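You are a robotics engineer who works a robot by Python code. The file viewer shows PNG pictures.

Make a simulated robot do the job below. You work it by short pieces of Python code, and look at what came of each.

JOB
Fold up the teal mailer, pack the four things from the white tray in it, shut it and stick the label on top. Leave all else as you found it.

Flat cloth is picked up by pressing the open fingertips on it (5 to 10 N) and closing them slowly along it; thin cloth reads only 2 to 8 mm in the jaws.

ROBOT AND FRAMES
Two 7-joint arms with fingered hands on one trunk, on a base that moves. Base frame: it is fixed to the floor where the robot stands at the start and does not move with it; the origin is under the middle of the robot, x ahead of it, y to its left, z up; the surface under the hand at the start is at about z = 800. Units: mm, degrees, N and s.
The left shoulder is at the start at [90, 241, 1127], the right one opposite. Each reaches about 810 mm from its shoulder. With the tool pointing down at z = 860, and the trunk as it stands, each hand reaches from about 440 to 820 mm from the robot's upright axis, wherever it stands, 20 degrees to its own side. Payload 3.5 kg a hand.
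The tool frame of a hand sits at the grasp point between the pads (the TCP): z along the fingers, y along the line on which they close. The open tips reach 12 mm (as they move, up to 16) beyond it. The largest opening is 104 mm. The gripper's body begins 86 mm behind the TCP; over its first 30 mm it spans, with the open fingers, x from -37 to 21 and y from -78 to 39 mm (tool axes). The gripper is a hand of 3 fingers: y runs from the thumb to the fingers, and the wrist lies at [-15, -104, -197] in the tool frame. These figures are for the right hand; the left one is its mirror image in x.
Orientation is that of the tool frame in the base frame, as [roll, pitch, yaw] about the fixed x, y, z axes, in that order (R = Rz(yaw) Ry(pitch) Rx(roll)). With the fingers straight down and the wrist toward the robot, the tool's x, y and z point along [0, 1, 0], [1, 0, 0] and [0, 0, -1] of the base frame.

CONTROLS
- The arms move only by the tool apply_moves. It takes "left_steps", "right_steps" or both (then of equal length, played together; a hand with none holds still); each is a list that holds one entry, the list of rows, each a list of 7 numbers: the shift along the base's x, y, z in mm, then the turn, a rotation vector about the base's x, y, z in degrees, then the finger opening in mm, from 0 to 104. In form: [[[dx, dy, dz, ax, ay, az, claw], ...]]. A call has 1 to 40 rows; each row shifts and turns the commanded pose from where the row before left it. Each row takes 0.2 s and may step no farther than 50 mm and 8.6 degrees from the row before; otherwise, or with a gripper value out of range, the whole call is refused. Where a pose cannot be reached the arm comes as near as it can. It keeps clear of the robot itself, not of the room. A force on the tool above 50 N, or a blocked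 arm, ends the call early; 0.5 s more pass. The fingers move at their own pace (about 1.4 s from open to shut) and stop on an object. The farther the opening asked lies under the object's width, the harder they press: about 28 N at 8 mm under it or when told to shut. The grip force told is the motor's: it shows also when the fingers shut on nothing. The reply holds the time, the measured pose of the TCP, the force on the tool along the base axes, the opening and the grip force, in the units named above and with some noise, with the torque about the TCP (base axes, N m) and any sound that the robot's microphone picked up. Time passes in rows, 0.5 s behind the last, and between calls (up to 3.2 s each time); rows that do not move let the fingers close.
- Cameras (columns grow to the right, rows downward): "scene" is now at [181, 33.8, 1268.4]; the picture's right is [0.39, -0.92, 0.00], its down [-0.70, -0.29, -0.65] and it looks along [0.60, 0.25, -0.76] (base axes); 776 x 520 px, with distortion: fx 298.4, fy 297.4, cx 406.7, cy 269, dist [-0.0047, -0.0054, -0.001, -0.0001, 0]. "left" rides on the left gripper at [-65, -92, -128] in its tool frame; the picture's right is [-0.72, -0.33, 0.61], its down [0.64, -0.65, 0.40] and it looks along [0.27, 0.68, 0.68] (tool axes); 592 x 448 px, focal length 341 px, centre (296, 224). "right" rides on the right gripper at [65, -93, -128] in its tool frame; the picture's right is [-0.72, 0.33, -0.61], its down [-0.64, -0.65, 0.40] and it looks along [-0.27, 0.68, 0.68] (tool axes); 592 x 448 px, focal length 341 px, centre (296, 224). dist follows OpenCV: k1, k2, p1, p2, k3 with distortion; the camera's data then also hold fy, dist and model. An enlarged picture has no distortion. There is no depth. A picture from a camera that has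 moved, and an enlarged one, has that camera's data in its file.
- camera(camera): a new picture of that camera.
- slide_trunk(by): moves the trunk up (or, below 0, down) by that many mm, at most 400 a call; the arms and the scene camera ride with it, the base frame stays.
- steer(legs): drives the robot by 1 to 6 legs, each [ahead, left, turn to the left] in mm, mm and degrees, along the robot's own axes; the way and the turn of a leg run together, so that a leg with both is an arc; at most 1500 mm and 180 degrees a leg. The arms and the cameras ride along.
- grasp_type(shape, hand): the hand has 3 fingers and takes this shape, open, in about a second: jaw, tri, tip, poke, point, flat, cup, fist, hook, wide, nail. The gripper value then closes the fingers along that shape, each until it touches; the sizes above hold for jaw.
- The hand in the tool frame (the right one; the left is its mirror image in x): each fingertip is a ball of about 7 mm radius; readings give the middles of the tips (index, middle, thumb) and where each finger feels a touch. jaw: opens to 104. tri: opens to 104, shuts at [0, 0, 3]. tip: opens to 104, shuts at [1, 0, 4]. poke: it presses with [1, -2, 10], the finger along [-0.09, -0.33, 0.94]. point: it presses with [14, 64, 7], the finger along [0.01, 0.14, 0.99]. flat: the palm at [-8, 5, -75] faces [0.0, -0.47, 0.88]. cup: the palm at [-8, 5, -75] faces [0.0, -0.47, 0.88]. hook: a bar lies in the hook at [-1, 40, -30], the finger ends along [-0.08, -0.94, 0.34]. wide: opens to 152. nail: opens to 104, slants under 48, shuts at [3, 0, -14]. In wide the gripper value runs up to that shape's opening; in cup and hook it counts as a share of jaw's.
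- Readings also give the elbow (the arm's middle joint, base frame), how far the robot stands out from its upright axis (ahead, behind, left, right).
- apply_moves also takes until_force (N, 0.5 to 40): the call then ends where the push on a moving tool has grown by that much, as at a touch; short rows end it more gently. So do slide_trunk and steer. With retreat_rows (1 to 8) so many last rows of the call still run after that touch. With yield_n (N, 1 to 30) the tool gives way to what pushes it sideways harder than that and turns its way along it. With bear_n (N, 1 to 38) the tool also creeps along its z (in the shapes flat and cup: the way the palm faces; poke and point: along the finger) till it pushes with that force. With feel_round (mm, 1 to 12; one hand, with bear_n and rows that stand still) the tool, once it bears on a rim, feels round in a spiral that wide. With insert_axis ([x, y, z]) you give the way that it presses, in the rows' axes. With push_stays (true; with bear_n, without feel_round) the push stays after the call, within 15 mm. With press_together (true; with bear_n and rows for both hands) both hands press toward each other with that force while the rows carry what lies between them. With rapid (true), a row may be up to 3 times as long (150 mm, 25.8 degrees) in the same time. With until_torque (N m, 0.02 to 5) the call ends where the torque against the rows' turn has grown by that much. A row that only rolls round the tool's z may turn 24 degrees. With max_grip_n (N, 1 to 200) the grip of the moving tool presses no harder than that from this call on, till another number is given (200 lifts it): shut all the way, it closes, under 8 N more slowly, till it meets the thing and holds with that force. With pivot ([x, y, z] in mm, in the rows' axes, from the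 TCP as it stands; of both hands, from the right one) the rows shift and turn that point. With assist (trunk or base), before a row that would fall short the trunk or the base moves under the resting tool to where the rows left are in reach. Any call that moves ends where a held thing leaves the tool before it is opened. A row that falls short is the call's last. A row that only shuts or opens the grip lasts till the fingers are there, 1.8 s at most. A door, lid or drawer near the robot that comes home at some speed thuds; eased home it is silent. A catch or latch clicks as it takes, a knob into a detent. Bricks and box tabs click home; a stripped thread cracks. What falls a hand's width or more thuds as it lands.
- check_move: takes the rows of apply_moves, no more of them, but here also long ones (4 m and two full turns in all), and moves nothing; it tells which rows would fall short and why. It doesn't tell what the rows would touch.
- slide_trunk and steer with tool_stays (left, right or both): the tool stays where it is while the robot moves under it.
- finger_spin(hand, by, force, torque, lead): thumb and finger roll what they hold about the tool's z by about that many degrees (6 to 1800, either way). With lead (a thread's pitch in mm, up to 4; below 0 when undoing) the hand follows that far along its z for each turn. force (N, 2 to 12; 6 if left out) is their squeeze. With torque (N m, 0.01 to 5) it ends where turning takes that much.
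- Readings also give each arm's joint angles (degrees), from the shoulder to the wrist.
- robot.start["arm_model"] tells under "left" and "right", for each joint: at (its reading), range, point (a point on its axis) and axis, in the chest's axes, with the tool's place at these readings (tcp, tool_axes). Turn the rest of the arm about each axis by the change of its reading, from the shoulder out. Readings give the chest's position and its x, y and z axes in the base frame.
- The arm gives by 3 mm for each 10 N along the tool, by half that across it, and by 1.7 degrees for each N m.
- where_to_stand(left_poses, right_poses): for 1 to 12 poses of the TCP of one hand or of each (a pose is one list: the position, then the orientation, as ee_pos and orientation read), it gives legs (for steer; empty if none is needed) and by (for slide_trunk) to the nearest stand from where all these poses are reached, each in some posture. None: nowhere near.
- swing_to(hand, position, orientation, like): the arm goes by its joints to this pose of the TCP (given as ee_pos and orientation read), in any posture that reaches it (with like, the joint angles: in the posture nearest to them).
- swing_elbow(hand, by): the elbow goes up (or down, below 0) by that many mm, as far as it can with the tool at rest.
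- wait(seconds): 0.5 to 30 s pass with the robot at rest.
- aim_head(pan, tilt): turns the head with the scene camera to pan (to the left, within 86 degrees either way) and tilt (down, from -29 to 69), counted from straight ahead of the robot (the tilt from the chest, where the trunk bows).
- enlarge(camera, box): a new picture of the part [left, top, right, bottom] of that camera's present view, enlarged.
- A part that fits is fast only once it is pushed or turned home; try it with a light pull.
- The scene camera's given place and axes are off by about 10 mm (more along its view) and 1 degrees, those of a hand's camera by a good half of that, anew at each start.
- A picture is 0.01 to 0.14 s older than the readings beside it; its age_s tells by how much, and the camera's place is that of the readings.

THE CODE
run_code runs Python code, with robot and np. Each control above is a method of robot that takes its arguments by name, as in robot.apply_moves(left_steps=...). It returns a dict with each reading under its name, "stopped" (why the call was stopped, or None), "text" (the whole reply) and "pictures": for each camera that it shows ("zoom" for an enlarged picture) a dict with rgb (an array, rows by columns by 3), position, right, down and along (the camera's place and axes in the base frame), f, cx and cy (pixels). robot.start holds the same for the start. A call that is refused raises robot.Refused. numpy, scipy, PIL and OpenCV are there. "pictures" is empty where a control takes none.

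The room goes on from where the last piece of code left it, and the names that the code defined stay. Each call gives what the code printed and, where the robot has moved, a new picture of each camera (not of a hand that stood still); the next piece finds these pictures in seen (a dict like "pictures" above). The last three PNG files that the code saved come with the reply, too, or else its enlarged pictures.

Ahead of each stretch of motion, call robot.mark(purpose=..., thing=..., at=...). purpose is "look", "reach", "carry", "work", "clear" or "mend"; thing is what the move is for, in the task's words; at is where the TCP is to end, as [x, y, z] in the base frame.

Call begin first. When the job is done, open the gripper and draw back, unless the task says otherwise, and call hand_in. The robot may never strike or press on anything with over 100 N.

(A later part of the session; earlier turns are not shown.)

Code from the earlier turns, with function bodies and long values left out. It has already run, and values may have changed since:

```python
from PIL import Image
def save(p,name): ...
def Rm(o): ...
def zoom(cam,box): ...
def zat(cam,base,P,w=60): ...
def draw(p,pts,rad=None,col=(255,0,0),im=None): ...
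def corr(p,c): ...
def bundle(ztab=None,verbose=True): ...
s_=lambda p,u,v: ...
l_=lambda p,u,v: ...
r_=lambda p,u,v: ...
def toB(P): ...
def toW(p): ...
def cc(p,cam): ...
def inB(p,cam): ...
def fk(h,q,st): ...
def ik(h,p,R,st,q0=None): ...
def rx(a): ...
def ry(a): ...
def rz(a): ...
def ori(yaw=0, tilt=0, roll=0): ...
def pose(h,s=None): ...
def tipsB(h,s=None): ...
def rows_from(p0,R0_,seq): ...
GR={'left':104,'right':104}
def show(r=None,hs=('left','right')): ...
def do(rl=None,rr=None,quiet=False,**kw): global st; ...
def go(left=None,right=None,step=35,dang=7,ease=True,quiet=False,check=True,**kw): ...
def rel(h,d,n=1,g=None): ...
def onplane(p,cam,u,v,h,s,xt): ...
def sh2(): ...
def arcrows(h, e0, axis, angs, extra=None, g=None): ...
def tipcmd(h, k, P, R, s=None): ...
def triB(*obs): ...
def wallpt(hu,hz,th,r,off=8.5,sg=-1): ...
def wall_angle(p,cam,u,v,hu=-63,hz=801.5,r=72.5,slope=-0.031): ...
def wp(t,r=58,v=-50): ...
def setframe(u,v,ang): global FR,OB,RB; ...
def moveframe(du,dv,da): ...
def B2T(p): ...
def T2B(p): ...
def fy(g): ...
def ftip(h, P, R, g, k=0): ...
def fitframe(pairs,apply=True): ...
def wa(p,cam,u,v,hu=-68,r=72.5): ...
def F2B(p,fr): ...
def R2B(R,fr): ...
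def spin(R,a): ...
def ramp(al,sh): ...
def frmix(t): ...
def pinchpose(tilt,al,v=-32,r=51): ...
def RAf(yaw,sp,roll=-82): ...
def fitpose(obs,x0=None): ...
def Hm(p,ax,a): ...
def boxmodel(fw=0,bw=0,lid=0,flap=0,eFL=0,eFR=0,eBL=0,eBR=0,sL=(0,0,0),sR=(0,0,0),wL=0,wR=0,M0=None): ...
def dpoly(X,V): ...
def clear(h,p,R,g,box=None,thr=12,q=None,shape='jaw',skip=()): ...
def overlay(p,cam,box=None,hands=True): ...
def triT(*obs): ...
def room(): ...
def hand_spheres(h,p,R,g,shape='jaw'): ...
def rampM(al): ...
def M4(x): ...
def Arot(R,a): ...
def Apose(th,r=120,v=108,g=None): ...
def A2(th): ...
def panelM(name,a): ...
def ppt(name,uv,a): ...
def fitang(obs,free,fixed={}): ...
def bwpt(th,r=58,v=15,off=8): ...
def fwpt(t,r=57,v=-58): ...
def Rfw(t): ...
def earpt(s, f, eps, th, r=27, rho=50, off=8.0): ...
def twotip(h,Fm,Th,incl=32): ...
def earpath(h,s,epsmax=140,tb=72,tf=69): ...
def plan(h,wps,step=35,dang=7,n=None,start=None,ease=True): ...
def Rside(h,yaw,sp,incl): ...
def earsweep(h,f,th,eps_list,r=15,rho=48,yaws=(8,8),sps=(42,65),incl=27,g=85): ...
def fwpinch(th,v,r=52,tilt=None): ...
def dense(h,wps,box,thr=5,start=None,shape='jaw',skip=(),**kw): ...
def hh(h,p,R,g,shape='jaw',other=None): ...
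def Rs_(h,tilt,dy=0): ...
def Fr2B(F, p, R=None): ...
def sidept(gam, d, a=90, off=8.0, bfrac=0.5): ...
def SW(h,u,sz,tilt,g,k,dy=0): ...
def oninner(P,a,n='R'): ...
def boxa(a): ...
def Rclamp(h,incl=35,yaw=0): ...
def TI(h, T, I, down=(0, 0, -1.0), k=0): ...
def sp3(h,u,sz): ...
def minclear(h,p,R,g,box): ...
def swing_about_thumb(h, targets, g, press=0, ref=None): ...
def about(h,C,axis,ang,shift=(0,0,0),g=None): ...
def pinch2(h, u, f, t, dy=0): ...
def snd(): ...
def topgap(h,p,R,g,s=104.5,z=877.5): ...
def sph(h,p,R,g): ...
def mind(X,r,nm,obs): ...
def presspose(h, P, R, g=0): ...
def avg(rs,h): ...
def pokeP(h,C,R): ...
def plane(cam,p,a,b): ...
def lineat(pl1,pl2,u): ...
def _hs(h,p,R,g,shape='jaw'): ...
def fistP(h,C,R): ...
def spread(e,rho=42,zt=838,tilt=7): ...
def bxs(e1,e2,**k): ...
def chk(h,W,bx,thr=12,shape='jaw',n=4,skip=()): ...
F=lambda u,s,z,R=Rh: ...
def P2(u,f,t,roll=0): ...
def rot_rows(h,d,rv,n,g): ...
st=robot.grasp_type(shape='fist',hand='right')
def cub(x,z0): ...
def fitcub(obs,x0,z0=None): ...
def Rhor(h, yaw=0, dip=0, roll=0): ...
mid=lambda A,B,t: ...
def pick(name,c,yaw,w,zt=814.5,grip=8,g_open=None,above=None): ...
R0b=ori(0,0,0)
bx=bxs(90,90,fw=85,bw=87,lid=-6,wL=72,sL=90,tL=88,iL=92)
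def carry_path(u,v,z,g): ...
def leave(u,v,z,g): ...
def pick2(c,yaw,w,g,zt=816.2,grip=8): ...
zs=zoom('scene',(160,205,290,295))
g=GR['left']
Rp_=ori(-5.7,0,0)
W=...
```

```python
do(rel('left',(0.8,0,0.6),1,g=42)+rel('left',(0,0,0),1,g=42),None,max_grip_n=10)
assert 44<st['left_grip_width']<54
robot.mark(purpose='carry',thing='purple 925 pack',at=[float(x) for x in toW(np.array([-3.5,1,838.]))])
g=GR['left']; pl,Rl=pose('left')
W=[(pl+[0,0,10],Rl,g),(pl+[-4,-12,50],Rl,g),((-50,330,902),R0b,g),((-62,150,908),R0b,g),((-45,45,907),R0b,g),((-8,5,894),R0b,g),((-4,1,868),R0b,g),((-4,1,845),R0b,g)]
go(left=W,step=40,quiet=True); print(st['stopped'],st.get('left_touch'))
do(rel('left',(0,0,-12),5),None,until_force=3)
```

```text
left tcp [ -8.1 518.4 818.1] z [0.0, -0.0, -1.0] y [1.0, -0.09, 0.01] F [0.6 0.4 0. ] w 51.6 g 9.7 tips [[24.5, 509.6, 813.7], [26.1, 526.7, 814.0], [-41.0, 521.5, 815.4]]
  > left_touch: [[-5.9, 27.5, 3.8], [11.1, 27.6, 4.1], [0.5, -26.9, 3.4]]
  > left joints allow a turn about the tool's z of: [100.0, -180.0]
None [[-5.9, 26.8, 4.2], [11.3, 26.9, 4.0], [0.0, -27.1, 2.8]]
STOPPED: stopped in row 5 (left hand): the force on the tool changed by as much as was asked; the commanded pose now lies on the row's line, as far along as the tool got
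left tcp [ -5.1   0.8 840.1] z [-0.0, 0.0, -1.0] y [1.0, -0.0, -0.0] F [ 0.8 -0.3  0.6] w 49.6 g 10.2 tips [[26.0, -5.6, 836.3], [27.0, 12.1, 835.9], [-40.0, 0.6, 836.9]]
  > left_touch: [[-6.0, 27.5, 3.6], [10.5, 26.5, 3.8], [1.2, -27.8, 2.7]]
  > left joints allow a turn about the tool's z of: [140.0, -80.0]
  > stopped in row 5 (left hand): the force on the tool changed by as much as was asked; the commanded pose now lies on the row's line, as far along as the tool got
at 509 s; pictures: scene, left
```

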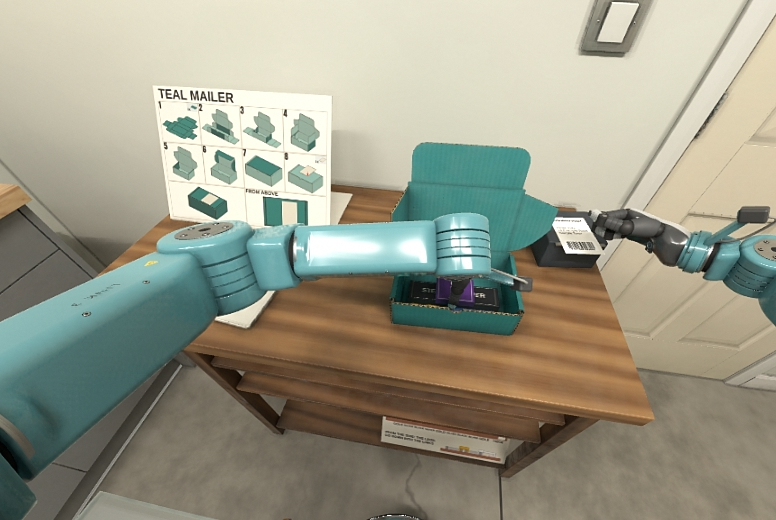

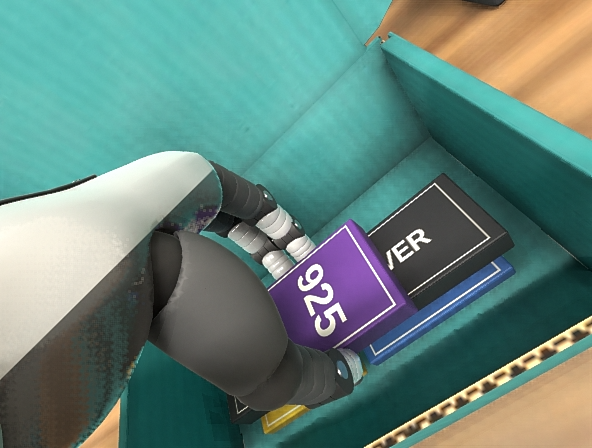

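```python
Rp=robot.camera(camera='right')['pictures']['right']; save(Rp,'r.png')
zr=zoom('right',(0,170,345,430)); save(zr,'zr.png'); zs=zoom('scene',(380,130,570,270)); save(zs,'zs.png')
```

```text
at 509 s; pictures: r.png, zr.png, zs.png
```

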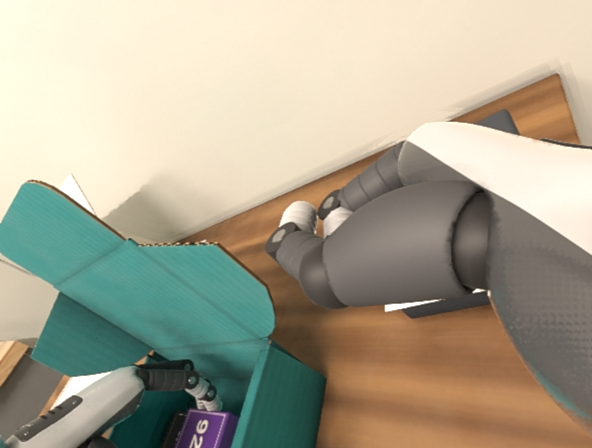

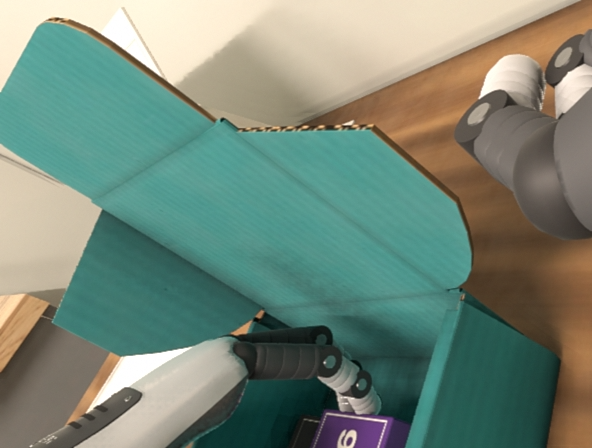

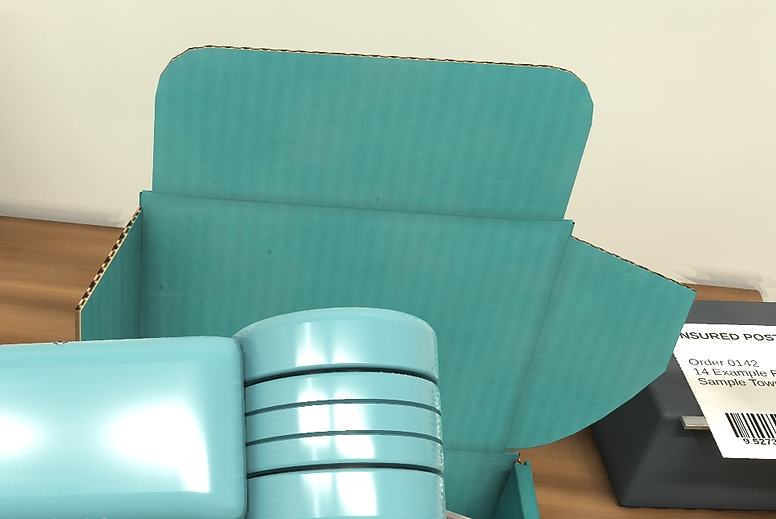

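```python
for n,pr_,ps in [('lidTR',(221,119),(573,221)),('lidTL',(92,202),(141,191)),('wingRtop',(373,127),(695,291)),('wingLtop',(53,321),(78,310)),('hingeR',(447,290),(507,450)),('sideRback',(463,294),(521,462)),('flapR',(48,20),(575,72))]:
    print(n,*triB(('right',zr,*pr_),('scene',zs,*ps)))
def lidM(lam,f=0,H=(71.5,873.)):
    # returns functions giving points: a along the lid, n = toward the inside (front), for lid elevation lam (0 = shut)
    e=lambda t:np.array([-np.cos(np.radians(t)),0,np.sin(np.radians(t))]); H=np.array([H[0],0,H[1]])
    L=lambda a,v,n=0:H+a*e(lam)+n*e(lam-90)+[0,v,0]
    Fp=lambda r,v,n=0:L(129,v)+r*e(lam-f)+n*e(lam-f-90)
    return L,Fp
def bxl(lam,f=0,wL=90,wR=0): return bxs(90,90,fw=85,bw=87,lid=93-lam,flap=f,wL=wL,wR=wR,sL=90,tL=88,iL=92)
L,Fp=lidM(98); print(L(129,-98),L(99,-162),Fp(68,-72))
bx=bxl(98,0,71,0)
for a_,v,dip in [(55,-92,0),(55,-90,-6),(50,-88,0),(70,-93,-6),(88,-90,0)]:
    R=Rhor('right',0,dip,8); P=ftip('right',L(a_,v,0),R,0,3)+R[:,1]*7.3
    print(a_,v,dip,P,{k:x for k,x in clear('right',P,R,3,bx,14).items() if k[-1]!='0' or 'palm' in k})
```

```text
lidTR [  87.1  -97.8 1004.6] [0.7, 0.7]
lidTL [  86.8   97.  1004.7] [0.3, 0.3]
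wingRtop [  84.3 -161.7  974.3] [0.6, 0.6]
wingLtop [ 24.5 117.9 982. ] [0.6, 0.6]
hingeR [ 71.6 -98.9 877.7] [0.5, 0.5]
sideRback [  70.  -106.9  873.1] [1.6, 1.6]
flapR [  93.3  -80.6 1068.8] [0.6, 0.6]
[  89.5  -98.  1000.7] [  85.3 -162.   971. ] [  98.9  -72.  1068.1]
55 -92 0 [ 79.5 -95.8 929.9] {'wingR:palm0': 11}
55 -90 -6 [ 79.4 -94.  929.5] {'prTop:palm0': 14, 'prL:palm0': 14, 'prF:palm0': 14, 'label:palm1': 11, 'wingR:palm0': 12}
50 -88 0 [ 78.8 -91.8 925. ] {'wingR:palm0': 8}
70 -93 -6 [ 81.5 -97.  944.4] {'wingR:palm0': 10}
88 -90 0 [ 84.1 -93.8 962.6] {'wingR:palm0': 8}
at 509 s; pictures: none, as the robot has not moved
```

```python
def lidM(lam,f=0,H=(71.5,874.5)):
    e=lambda t:np.array([-np.cos(np.radians(t)),0,np.sin(np.radians(t))]); H=np.array([H[0],0,H[1]])
    L=lambda a,v,n=0:H+a*e(lam)+n*e(lam-90)+[0,v,0]
    Fp=lambda r,v,n=0:L(129,v)+r*e(lam-f)+n*e(lam-f-90)
    return L,Fp
L,Fp=lidM(97); bx=bxl(97,0,71,0)
RlH=Rhor('left',0,0,7); RrH=Rhor('right',0,0,7)
def wingpinch(om,rho=45,a=80,off=8.7,back=10.,dv=0):
    o=np.radians(om); n=rho*np.sin(o)-off*np.cos(o); v=98+rho*np.cos(o)+off*np.sin(o)+dv; g=n+back-15.2
    return (ftip('left',L(a,v,n),RlH,g,2),RlH,float(g))
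for om in (71,90,110,130,150,166):
    w=wingpinch(om); print(om,w[0],round(w[2],1),clear('left',*w,bxl(97,0,om,0),6))
pl,Rl=pose('left'); w0=wingpinch(71,dv=30,back=14)
WL=[(pl+[0,0,22],Rl,60),((-9,5,896),Rl,60),((-50,70,935),mid(Rl,RlH,0.2),56),((-45,170,955),mid(Rl,RlH,0.65),48),((30,178,952),mid(Rl,RlH,0.95),w0[2]),w0]
Pr=ftip('right',L(55,-92,0),RrH,0,3)+RrH[:,1]*7.3
WR=[(Pr+[-4,-88,6],RrH,60),(Pr+[0,-45,0],RrH,30),(Pr,RrH,18)]
print(dense('left',WL,bx,thr=12,skip=('base',))); print(w0[0],w0[2])
rl=plan('left',WL+[wingpinch(o) for o in (90,130,166)],35,7); print(len(rl),robot.check_move(left_steps=[rl])['text'][:200])
```

```text
71 [ 66.8 123.6 955.7] 34.5 {'wingL:thumb0': 0}
90 [ 64.2 109.4 956. ] 39.8 {'lid:idx0': 4, 'lid:mid0': 4, 'wingL:idx0': 4, 'wingL:mid0': 4, 'wingL:thumb0': 0}
110 [ 64.   93.5 956. ] 40.1 {'lid:idx0': 2, 'lid:mid0': 2, 'wingL:idx0': 4, 'wingL:mid0': 5, 'wingL:thumb0': 0}
130 [ 66.6  78.4 955.7] 34.9 {'lid:idx0': 2, 'lid:mid0': 2, 'wingL:thumb0': 0}
150 [ 71.6  66.1 955.1] 24.8 {'lid:idx0': 2, 'lid:mid0': 2, 'wingL:thumb0': 1}
166 [ 76.9  59.1 954.4] 14.1 {'lid:idx0': 2, 'lid:mid0': 2, 'wingL:thumb0': 1}
{'wingL:mid': (9, [-50.0, 87.0, 940.0])}
[ 68.8 153.6 955.4] 38.515892958191984
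24 every row is in reach
left fingertips at the last pose, as now bent (base frame): [[683.0, 238.0, 956.0], [682.0, 238.0, 939.0], [618.0, 249.0, 958.0]]
at 509 s; pictures: scene
```

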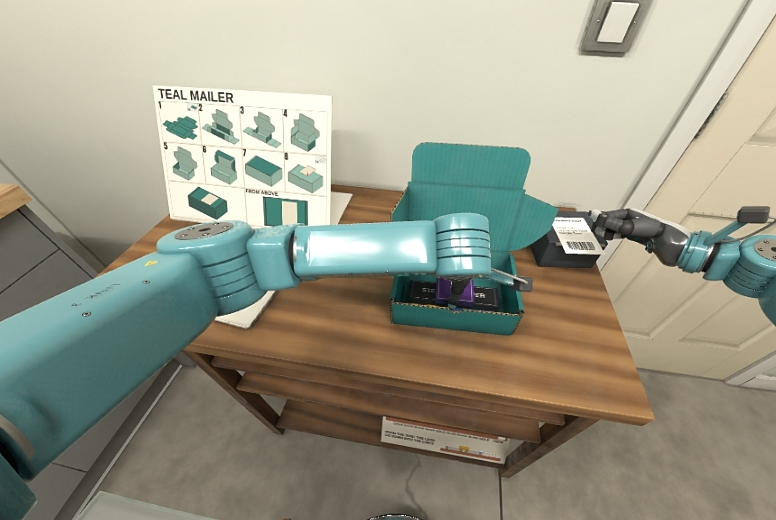

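```python
robot.mark(purpose='reach',thing='teal mailer: lid and its left wing',at=[float(x) for x in toW(w0[0])])
do(rel('left',(0,0,0.5),1,g=60),None,quiet=True)
st=robot.grasp_type(shape='jaw',hand='right'); GR['right']=104
go(left=WL,right=WR,step=35)
zs=zoom('scene',(340,130,620,340)); save(zs,'zs.png')
```

```text
left tcp [ 69.7 152.6 955.7] z [0.0, -1.0, -0.0] y [0.99, 0.0, -0.12] F [ 0.8 -0.4  0. ] w 39.3 g 0.0 tips [[96.4, 149.2, 957.9], [94.7, 148.9, 941.7], [42.8, 149.5, 958.7]]
right tcp [ 76.3 -95.2 933.5] z [0.0, 1.0, 0.0] y [0.99, -0.0, -0.12] F [ 0.5 -0.5 -0.3] w 18.2 g 0.2 tips [[91.5, -92.4, 937.9], [90.1, -90.7, 920.3], [62.4, -93.9, 935.0]]
  > left joints allow a turn about the tool's z of: [90.0, -120.0]
  > right joints allow a turn about the tool's z of: [100.0, -60.0]
at 516 s; pictures: scene, right, left, zs.png
```

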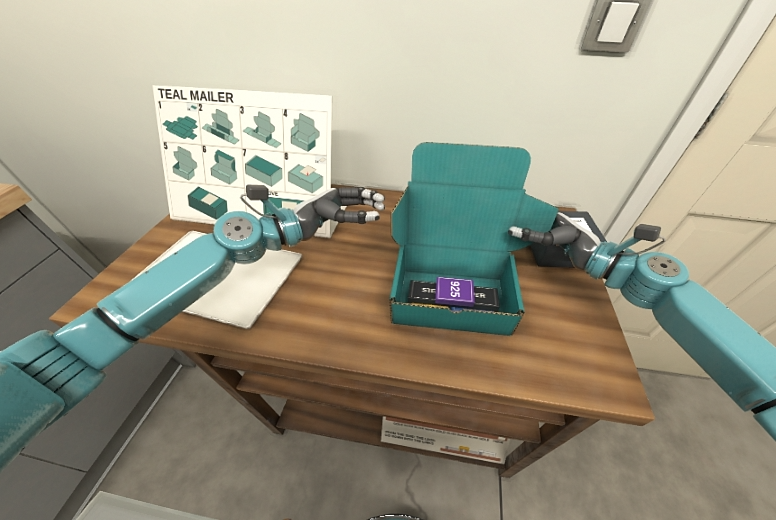

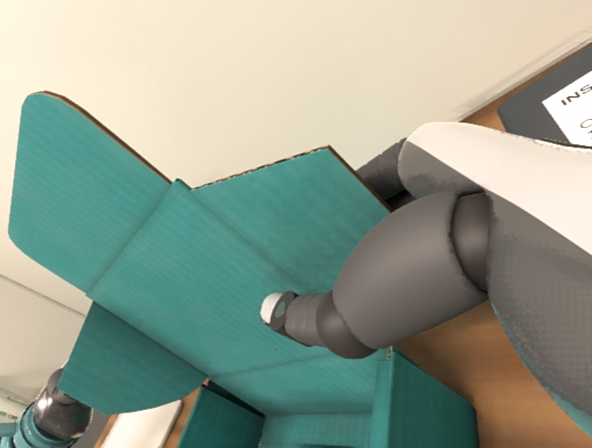

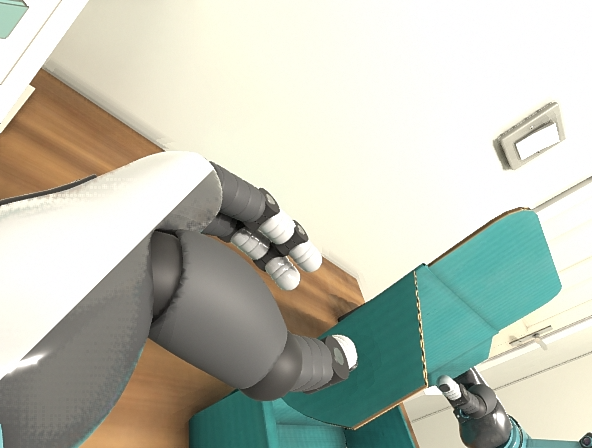

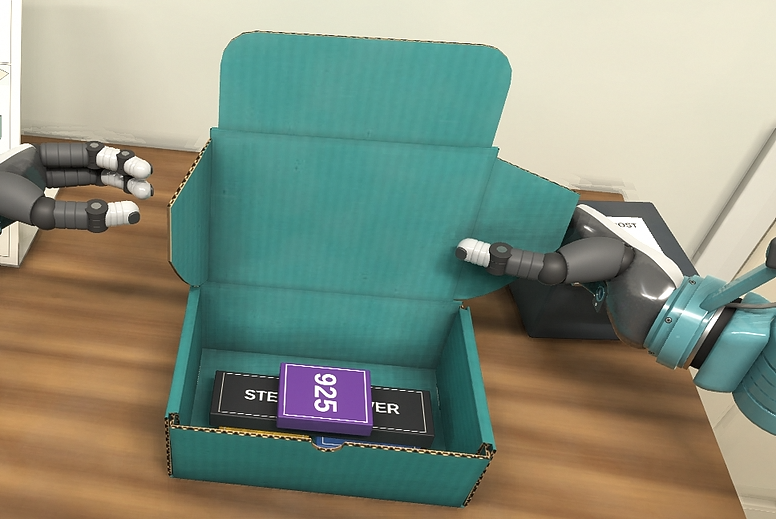

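```python
robot.mark(purpose='work',thing='teal mailer: crease the left wing',at=[float(x) for x in toW(wingpinch(166)[0])])
do(None,rel('right',(2.2,0,-1),1,g=0)+rel('right',(0,0,0),1,g=0),max_grip_n=20)
W=[wingpinch(71,dv=4,back=12),wingpinch(90),wingpinch(110),wingpinch(130),wingpinch(148)]
go(left=W,step=12,max_grip_n=8)
zs=zoom('scene',(360,150,480,270)); save(zs,'zs.png')
```

```text
right tcp [ 79.3 -95.5 932.2] z [0.0, 1.0, 0.0] y [0.99, -0.0, -0.12] F [ 0.1 -0.9 -0.7] w 0.0 g 7.5 tips [[85.5, -90.6, 936.8], [84.3, -91.5, 920.5], [69.3, -92.9, 934.0]]
  > right_touch: [[6.5, 0.5, 4.1], [-11.6, -0.3, 3.7], [0.6, -3.1, 3.1]]
  > right joints allow a turn about the tool's z of: [100.0, -60.0]
left tcp [ 70.6  69.  956.4] z [-0.01, -1.0, 0.0] y [0.99, -0.01, -0.12] F [ 0.2  2.3 -0.9] w 28.2 g 7.9 tips [[90.6, 66.2, 960.5], [88.9, 65.3, 942.8], [55.1, 68.7, 959.4]]
  > left_touch: [[-6.0, 12.4, 3.3], -, [-1.2, -10.3, 4.7]]
  > right_touch: [[3.2, -0.5, 2.5], [-11.0, -0.6, 2.8], [-0.5, -3.0, 2.2]]
  > left joints allow a turn about the tool's z of: [0.0, 0.0]
at 519 s; pictures: scene, right, left, zs.png
```

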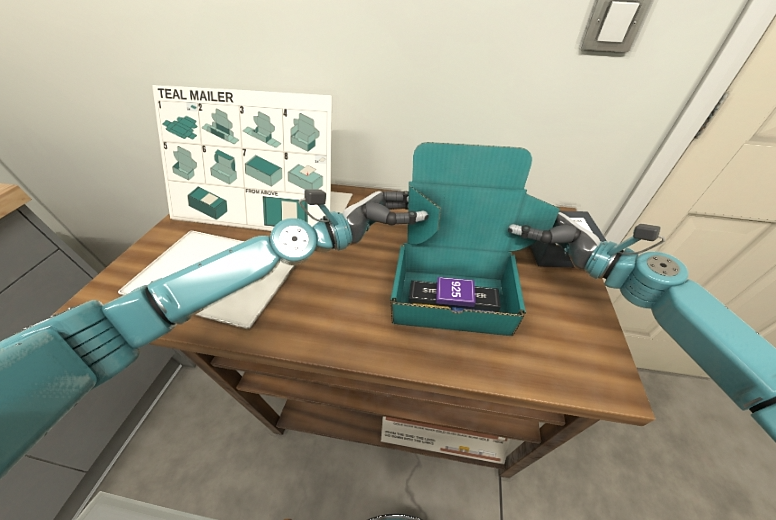

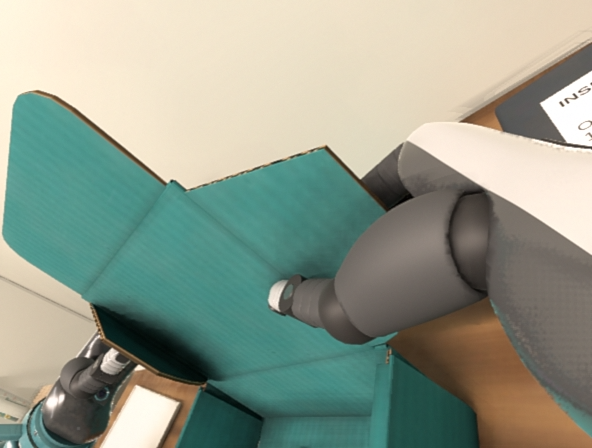

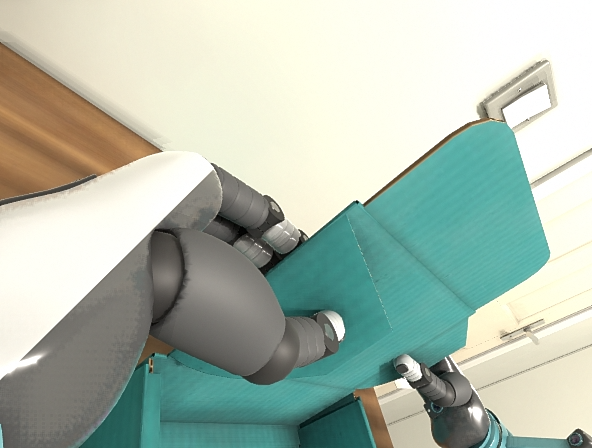

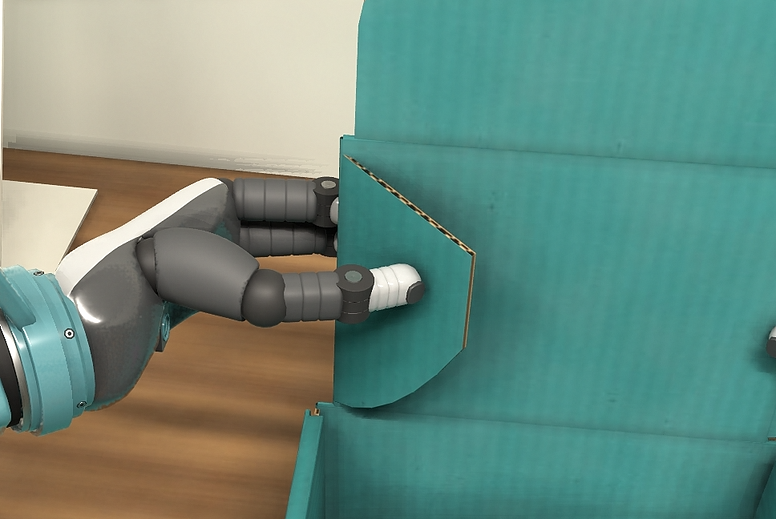

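```python
def wingang(obs_tip,obs_root,obs_other):
    T=triB(*obs_tip)[0]; A=triB(*obs_root)[0]; B=triB(*obs_other)[0]; print('tip',T,'lidTL',A,'lidTR',B); return T,A,B
Lp=seen['left']; Rp=seen['right']
T=triB(('left',Lp,391,328),('scene',zs,475,254),('right',Rp,103,337))[0]; A=triB(('left',Lp,357,202),('scene',zs,343,136),('right',Rp,83,294))[0]; print(T,A)
def wang(T,A,lam):
    n=(T-A)@np.array([-np.sin(np.radians(lam)),0,-np.cos(np.radians(lam))]); return np.degrees(np.arctan2(n,abs(T[1])-abs(A[1])))
print(wang(T,A,97)); show(st,['right'])
```

```text
[ 54.   39.9 977.6] [  88.4   94.4 1003.7]
150.3708917916246
right tcp [ 79.8 -98.3 931.8] z [0.0, 1.0, 0.0] y [0.99, -0.0, -0.12] F [-0.2 -0.8 -0.6] w 0.5 g 19.7 tips [[83.7, -95.5, 933.4], [83.2, -95.1, 919.8], [71.3, -96.2, 932.8]]
  > left_touch: [[-6.0, 12.4, 3.3], -, [-1.2, -10.3, 4.7]]
  > right_touch: [[3.2, -0.5, 2.5], [-11.0, -0.6, 2.8], [-0.5, -3.0, 2.2]]
  > left joints allow a turn about the tool's z of: [0.0, 0.0]
at 519 s; pictures: none, as the robot has not moved
```

```python
do(rel('left',(4,-8,-0.5),2,g=17.5),None,max_grip_n=8)
Lp=robot.camera(camera='left')['pictures']['left']; zs=zoom('scene',(360,150,480,270)); save(zs,'zs.png'); zr=zoom('right',(60,270,220,400)); save(zr,'zr.png')
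```

```text
left tcp [ 76.3  61.7 955.4] z [-0.01, -1.0, 0.0] y [0.99, -0.01, -0.12] F [0.2 2.3 0.2] w 17.4 g 3.3 tips [[90.4, 58.5, 959.7], [88.3, 58.9, 942.3], [66.2, 60.5, 956.2]]
  > left_touch: [[-6.9, 6.7, 3.5], -, [0.0, -4.5, 2.6]]
  > right_touch: [[3.1, 0.0, 2.2], [-10.8, 0.1, 3.0], [-1.8, -2.5, 2.3]]
  > left joints allow a turn about the tool's z of: [0.0, 0.0]
at 521 s; pictures: scene, left, zs.png, zr.png
```

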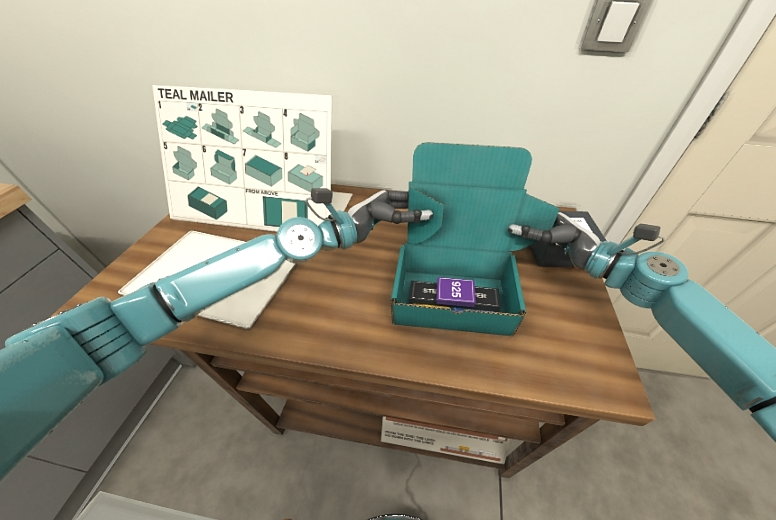

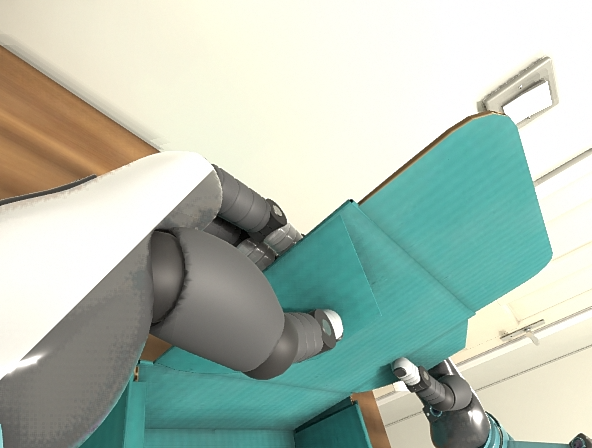

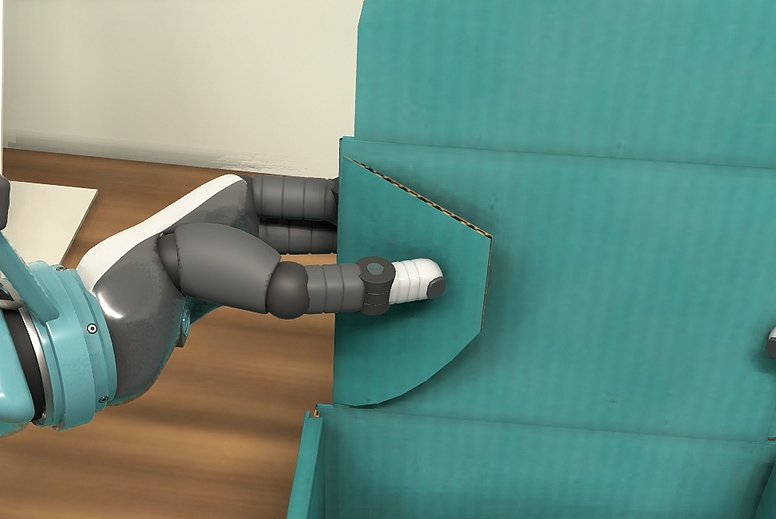

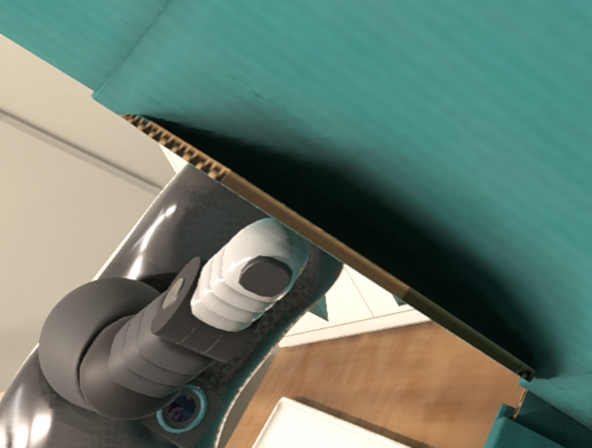

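```python
T=triB(('left',Lp,381,317),('scene',zs,492,237),('right',zr,228,177))[0]; A=triB(('left',Lp,352,200),('scene',zs,343,138),('right',zr,94,97))[0]; print(T,A,wang(T,A,97))
def flappinch(lam,f,tilt,g=0,r=53,v=-20,yaw=0,dn=0):
    L,Fp=lidM(lam,f); R=ori(yaw,tilt,0); return (Fp(r,v,dn)-R@np.array([0,-0.3,3.4]),R,g)
w1=flappinch(97,0,8,26)
WL=[wingpinch(148,back=12),wingpinch(122,back=13),wingpinch(98,back=14,dv=4),wingpinch(80,back=16,dv=22),((62,160,1000),mid(RlH,w1[1],0.15),40),((70,120,1085),mid(RlH,w1[1],0.6),34),(w1[0]+[0,25,45],mid(RlH,w1[1],0.97),30),(w1[0]+[0,0,24],w1[1],26),w1]
print(dense('left',WL[3:],bxl(97,0,92,0),thr=12,start=WL[3][:2]))
BK=[(97,18,24),(98,38,40),(103,60,52),(109,80,62),(113,100,70),(115,114,75),(116,125,79)]
W2=[flappinch(*b) for b in BK]
for b,w in zip(BK,W2): print(b,w[0],'flap from vertical',90-b[0]+b[1],{k:x for k,x in clear('left',*w,bxl(b[0],b[1],92,0),20).items() if not k.startswith('flap')},hh('left',*w))
rl=plan('left',WL+W2,45,8); print(len(rl)); print(robot.check_move(left_steps=[rl[:40]])['text'][:300])
```

```text
[ 66.5  33.6 975.8] [  87.    95.6 1004. ] 164.7568248260282
{'flap:mid': (10, [94.0, -20.0, 1071.0]), 'flap:idx': (10, [94.0, -20.0, 1071.0])}
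(97, 18, 24) [  76.   -20.  1057.8] flap from vertical 11 {} (124, 'thumb0', 'idx0')
(98, 38, 40) [  61.   -20.  1050.9] flap from vertical 30 {} (119, 'thumb0', 'idx0')
(103, 60, 52) [  59.3  -20.  1038.7] flap from vertical 47 {} (109, 'thumb0', 'idx0')
(109, 80, 62) [  64.3  -20.  1024. ] flap from vertical 61 {} (96, 'thumb1', 'thumb0')
(113, 100, 70) [  67.2  -20.  1006.6] flap from vertical 77 {} (81, 'thumb1', 'thumb0')
(115, 114, 75) [ 69.8 -20.  993.5] flap from vertical 89 {} (72, 'thumb1', 'thumb0')
(116, 125, 79) [ 72.4 -20.  983.1] flap from vertical 99 {'front:cam0': 20} (66, 'thumb1', 'thumb0')
30
every row is in reach
left fingertips at the last pose, as now bent (base frame): [[639.0, 161.0, 996.0], [641.0, 178.0, 996.0], [633.0, 168.0, 969.0]]
at 521 s; pictures: scene
```

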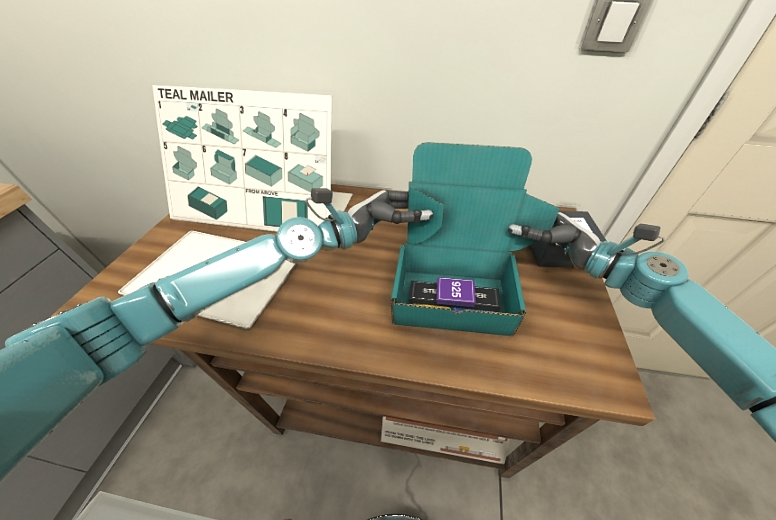

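```python
robot.mark(purpose='clear',thing='teal mailer: left wing',at=[float(x) for x in toW(WL[3][0])])
go(left=WL[:4],step=22,max_grip_n=20)
Lp=seen0=robot.camera(camera='left')['pictures']['left']; zs=zoom('scene',(360,150,480,270)); save(zs,'zs.png'); zr=zoom('right',(40,280,220,430)); save(zr,'zr.png')
```

```text
left tcp [ 65.5 136.4 954.5] z [0.0, -1.0, -0.01] y [0.99, 0.0, -0.12] F [-0.4  0.   0.3] w 41.3 g 0.1 tips [[95.6, 132.4, 957.6], [93.7, 132.2, 940.4], [35.7, 133.4, 958.4]]
  > right_touch: [[3.1, 0.6, 3.4], [-10.6, -0.4, 2.4], [-0.7, -2.7, 1.7]]
  > left joints allow a turn about the tool's z of: [90.0, -130.0]
at 522 s; pictures: scene, left, zs.png, zr.png
```

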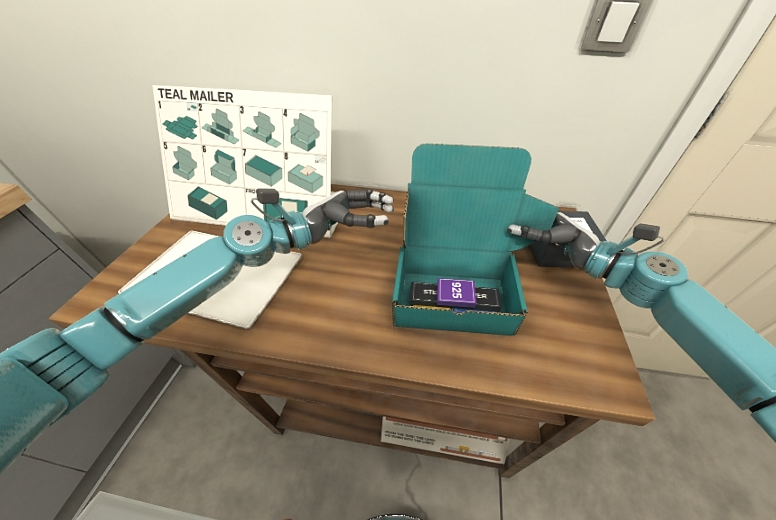

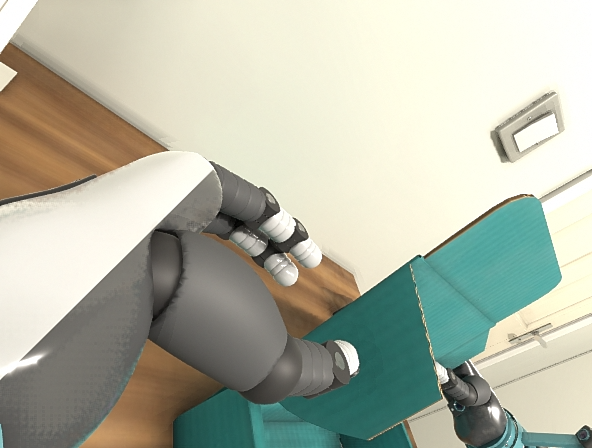

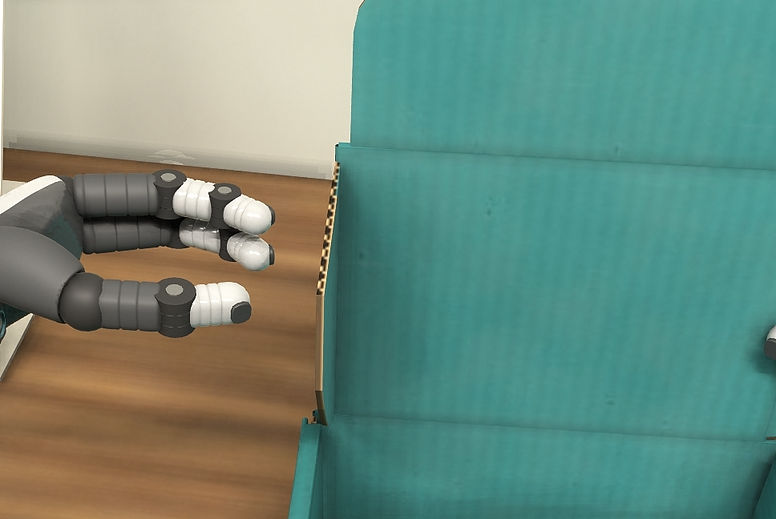

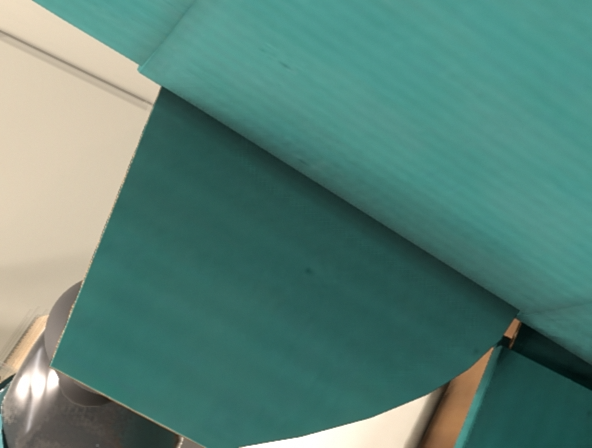

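```python
z2=zoom('scene',(340,130,620,340)); save(z2,'z2.png')
T=triB(('left',Lp,444,406),('scene',zs,320,293),('right',zr,53,369))[0]; A=triB(('left',Lp,420,257),('scene',zs,338,144),('right',zr,139,69))[0]; A2=triB(('scene',zs,337,165),('right',zr,163,86))[0]; print(T,A,A2,wang(T,A2,97))
```

```text
[ 13.5  96.2 981. ] [  80.3   96.7 1004.2] [ 78.1  96.1 997.4] 89.8838444951115
at 522 s; pictures: z2.png
```

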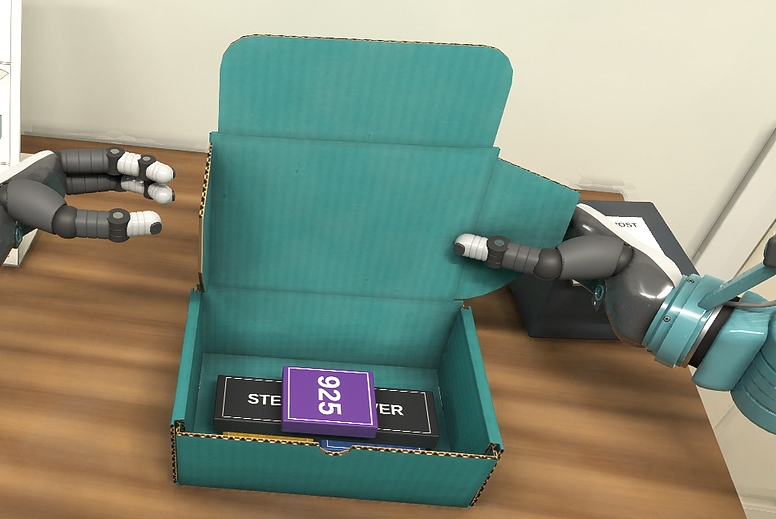

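```python
a=fitang([('lid',(269,98),('scene',z2,211,132)),('lid',(269,-98),('scene',z2,498,148)),('wingR',(239,-162),('scene',z2,579,193)),('front',(-140,106),('scene',z2,178,432)),('front',(-140,-106),('scene',z2,498,457)),('base',(-68,108),('scene',z2,177,484)),('base',(-68,-108),('scene',z2,473,506)),('sideL',(-68,182),('scene',z2,172,425)),('sideR',(-68,-182),('scene',z2,503,451)),('sideL',(68,182),('scene',z2,189,290)),('sideR',(68,-182),('scene',z2,471,307))],dict(du=0,dv=0,yaw=2,lid=-4,fw=85,sL=90,sR=90),dict(bw=87))
za=zoom('scene',(390,238,415,262)); zb=zoom('scene',(502,240,527,264)); Image.fromarray(np.hstack([za['rgb'],zb['rgb']]).astype('uint8')).save('m.png')
zc=zoom('left',(170,350,320,448)); save(zc,'zc.png'); zd=zoom('right',(165,355,245,425)); save(zd,'zd.png')
```

```text
{'du': -2.9, 'dv': -3.8, 'yaw': 1.4, 'lid': -6.7, 'fw': 86.3, 'sL': 87.5, 'sR': 88.8} res [0.5 0.2 0.4 0.4 1.1 0.6 1.7 1.  1.1 1.6 0.7]
at 522 s; pictures: m.png, zc.png, zd.png
```

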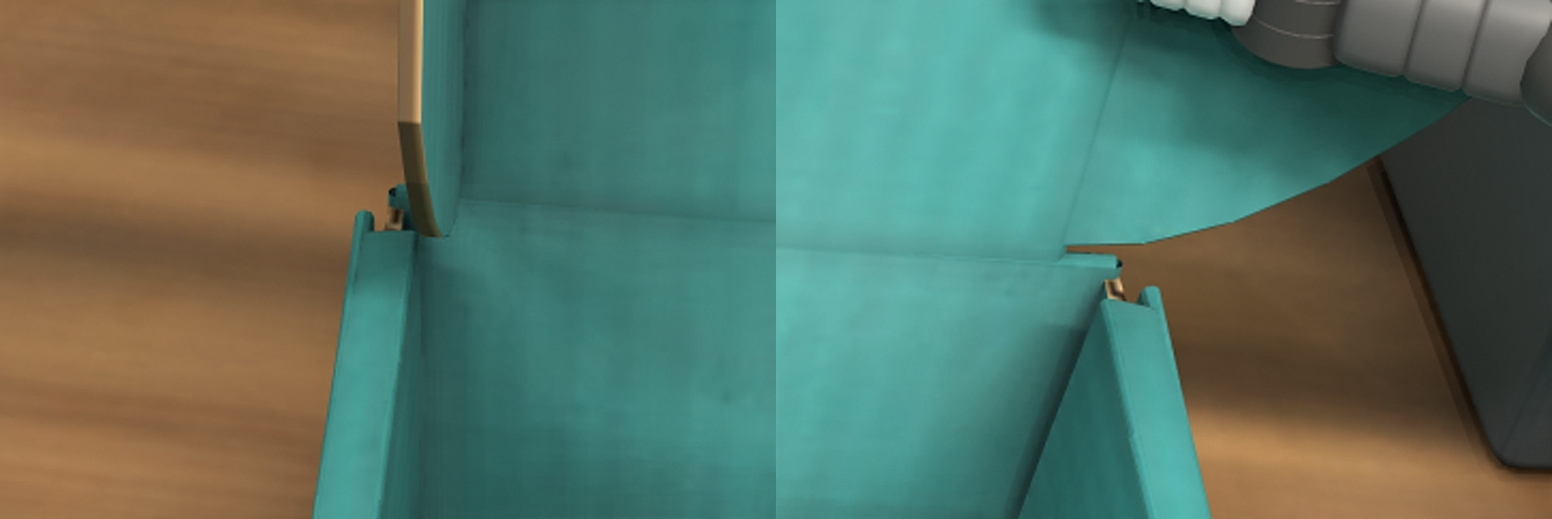

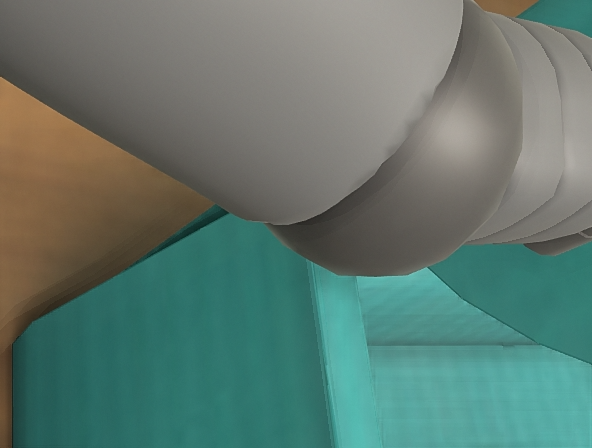

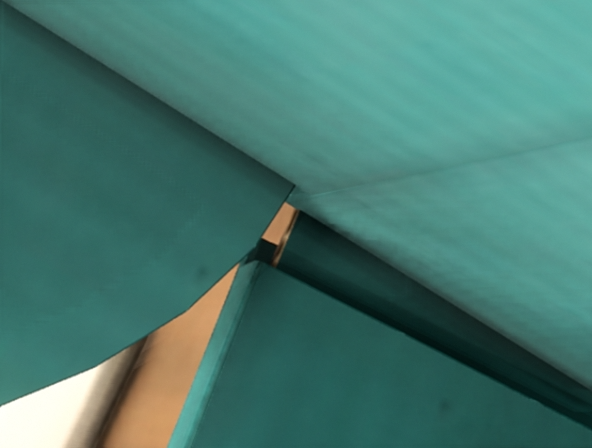

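```python
moveframe(a['du'],a['dv'],a['yaw'])
w1=flappinch(97,0,8,26); pl,Rl=pose('left')
WL=[((66,160,1000),mid(Rl,w1[1],0.15),40),((70,120,1085),mid(Rl,w1[1],0.6),34),(w1[0]+[0,25,45],mid(Rl,w1[1],0.97),30),(w1[0]+[0,0,24],w1[1],26),w1]
print(dense('left',WL,bxl(97,0,89,0),thr=10))
robot.mark(purpose='reach',thing='teal mailer: front flap of the lid',at=[float(x) for x in toW(w1[0])])
go(left=WL,step=38); show(st,['right'])
zr=zoom('right',(0,40,220,260)); save(zr,'zr.png')
```

```text
frame [-35.3 -32.2   4.5]
{}
left tcp [  93.   -22.  1059.9] z [0.14, -0.0, -0.99] y [0.99, -0.0, 0.14] F [-0.6  0.6 -0.6] w 23.3 g 0.0 tips [[111.9, -27.9, 1058.7], [113.4, -11.2, 1057.9], [72.1, -22.4, 1054.1]]
  > right_touch: [[2.6, -0.6, 3.1], [-11.4, 0.5, 3.0], [-0.7, -3.5, 2.9]]
  > left joints allow a turn about the tool's z of: [90.0, -40.0]
right tcp [ 81.2 -94.5 932.3] z [0.03, 1.0, 0.0] y [0.99, -0.03, -0.12] F [0.4 0.3 2.1] w 0.4 g 20.0 tips [[85.1, -91.8, 933.9], [84.6, -91.5, 920.3], [73.5, -92.1, 932.2]]
  > right_touch: [[2.6, -0.6, 3.1], [-11.4, 0.5, 3.0], [-0.7, -3.5, 2.9]]
  > left joints allow a turn about the tool's z of: [90.0, -40.0]
at 526 s; pictures: scene, left, zr.png
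```

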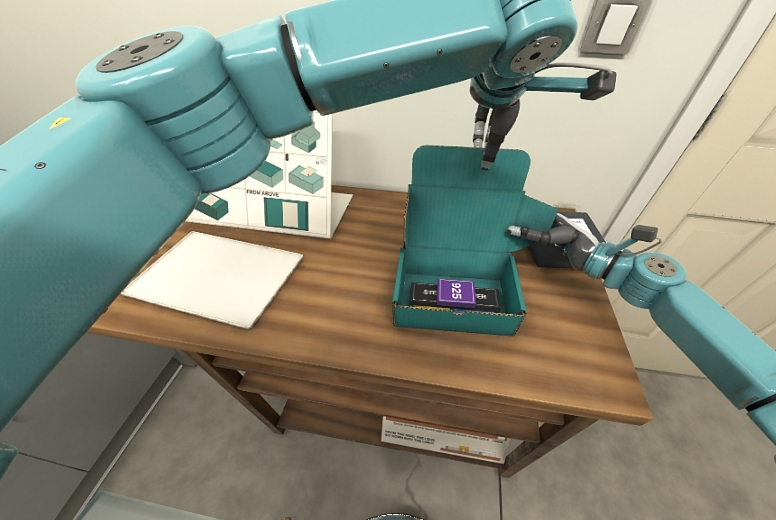

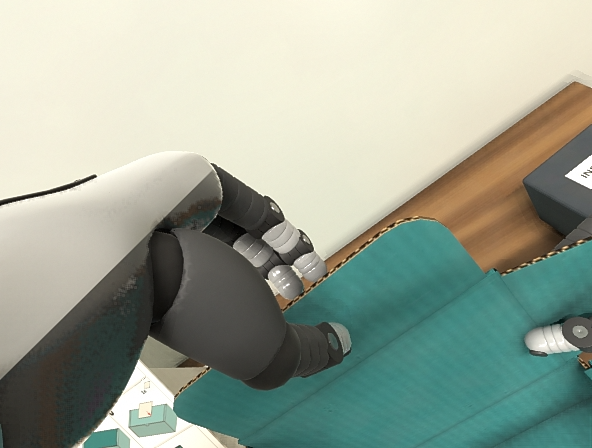

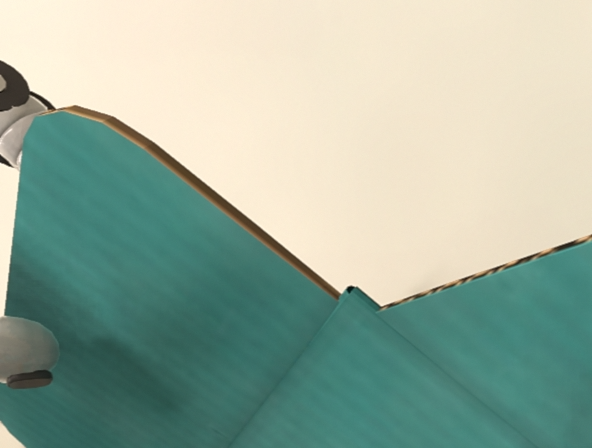

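```python
robot.mark(purpose='work',thing='teal mailer: crease the front flap',at=[float(x) for x in toW(flappinch(116,125,79)[0])])
do(rel('left',(0.5,0,0),1,g=0)+rel('left',(0,0,0),2,g=0),None,max_grip_n=18)
V0=float(pose('left')[0][1])
W=[flappinch(97,10,17,v=V0),flappinch(97.5,24,28,v=V0),flappinch(99,40,40,v=V0)]
go(left=W,step=8,dang=6); show(st,['right'])
zr=zoom('right',(0,40,260,300)); save(zr,'zr.png')
```

```text
left tcp [  93.6  -21.3 1060.3] z [0.14, -0.01, -0.99] y [0.99, -0.0, 0.14] F [ 0.4 -2.2  1. ] w 0.0 g 18.2 tips [[98.5, -25.3, 1056.8], [99.3, -10.1, 1058.6], [85.7, -20.8, 1055.8]]
  > left_mean force: [-0.14, -0.42, -0.29]
  > left_touch: [[-4.6, 0.1, 3.5], [10.7, 0.1, 2.0], [0.2, -2.1, 4.7]]
  > right_mean force: [0.92, 0.27, 1.96]
  > right_touch: [[3.2, 0.2, 3.3], [-10.6, 0.0, 2.3], [-0.6, -2.6, 1.5]]
  > left joints allow a turn about the tool's z of: [90.0, -40.0]
left tcp [  62.8  -17.2 1056.8] z [0.65, -0.01, -0.76] y [0.76, 0.01, 0.65] F [-0.1  3.1 10.6] w 0.0 g 17.8 tips [[68.1, -29.0, 1056.3], [70.8, -7.3, 1057.8], [58.5, -18.9, 1051.2]]
  > left_touch: [[-11.5, 1.6, 0.9], [10.2, 1.6, 2.0], [-2.0, -1.6, 3.9]]
  > right_touch: [[3.1, -1.4, 2.7], [-12.1, 0.7, 2.6], [-1.3, -3.0, 0.9]]
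  > left joints allow a turn about the tool's z of: [80.0, -80.0]
right tcp [ 79.2 -94.4 933.1] z [0.02, 1.0, 0.0] y [0.99, -0.02, -0.12] F [-1.3 -1.   2.2] w 0.2 g 19.7 tips [[82.5, -91.6, 935.4], [82.7, -91.3, 921.1], [71.3, -92.0, 931.8]]
  > left_touch: [[-11.5, 1.6, 0.9], [10.2, 1.6, 2.0], [-2.0, -1.6, 3.9]]
  > right_touch: [[3.1, -1.4, 2.7], [-12.1, 0.7, 2.6], [-1.3, -3.0, 0.9]]
  > left joints allow a turn about the tool's z of: [80.0, -80.0]
at 530 s; pictures: scene, left, zr.png
```

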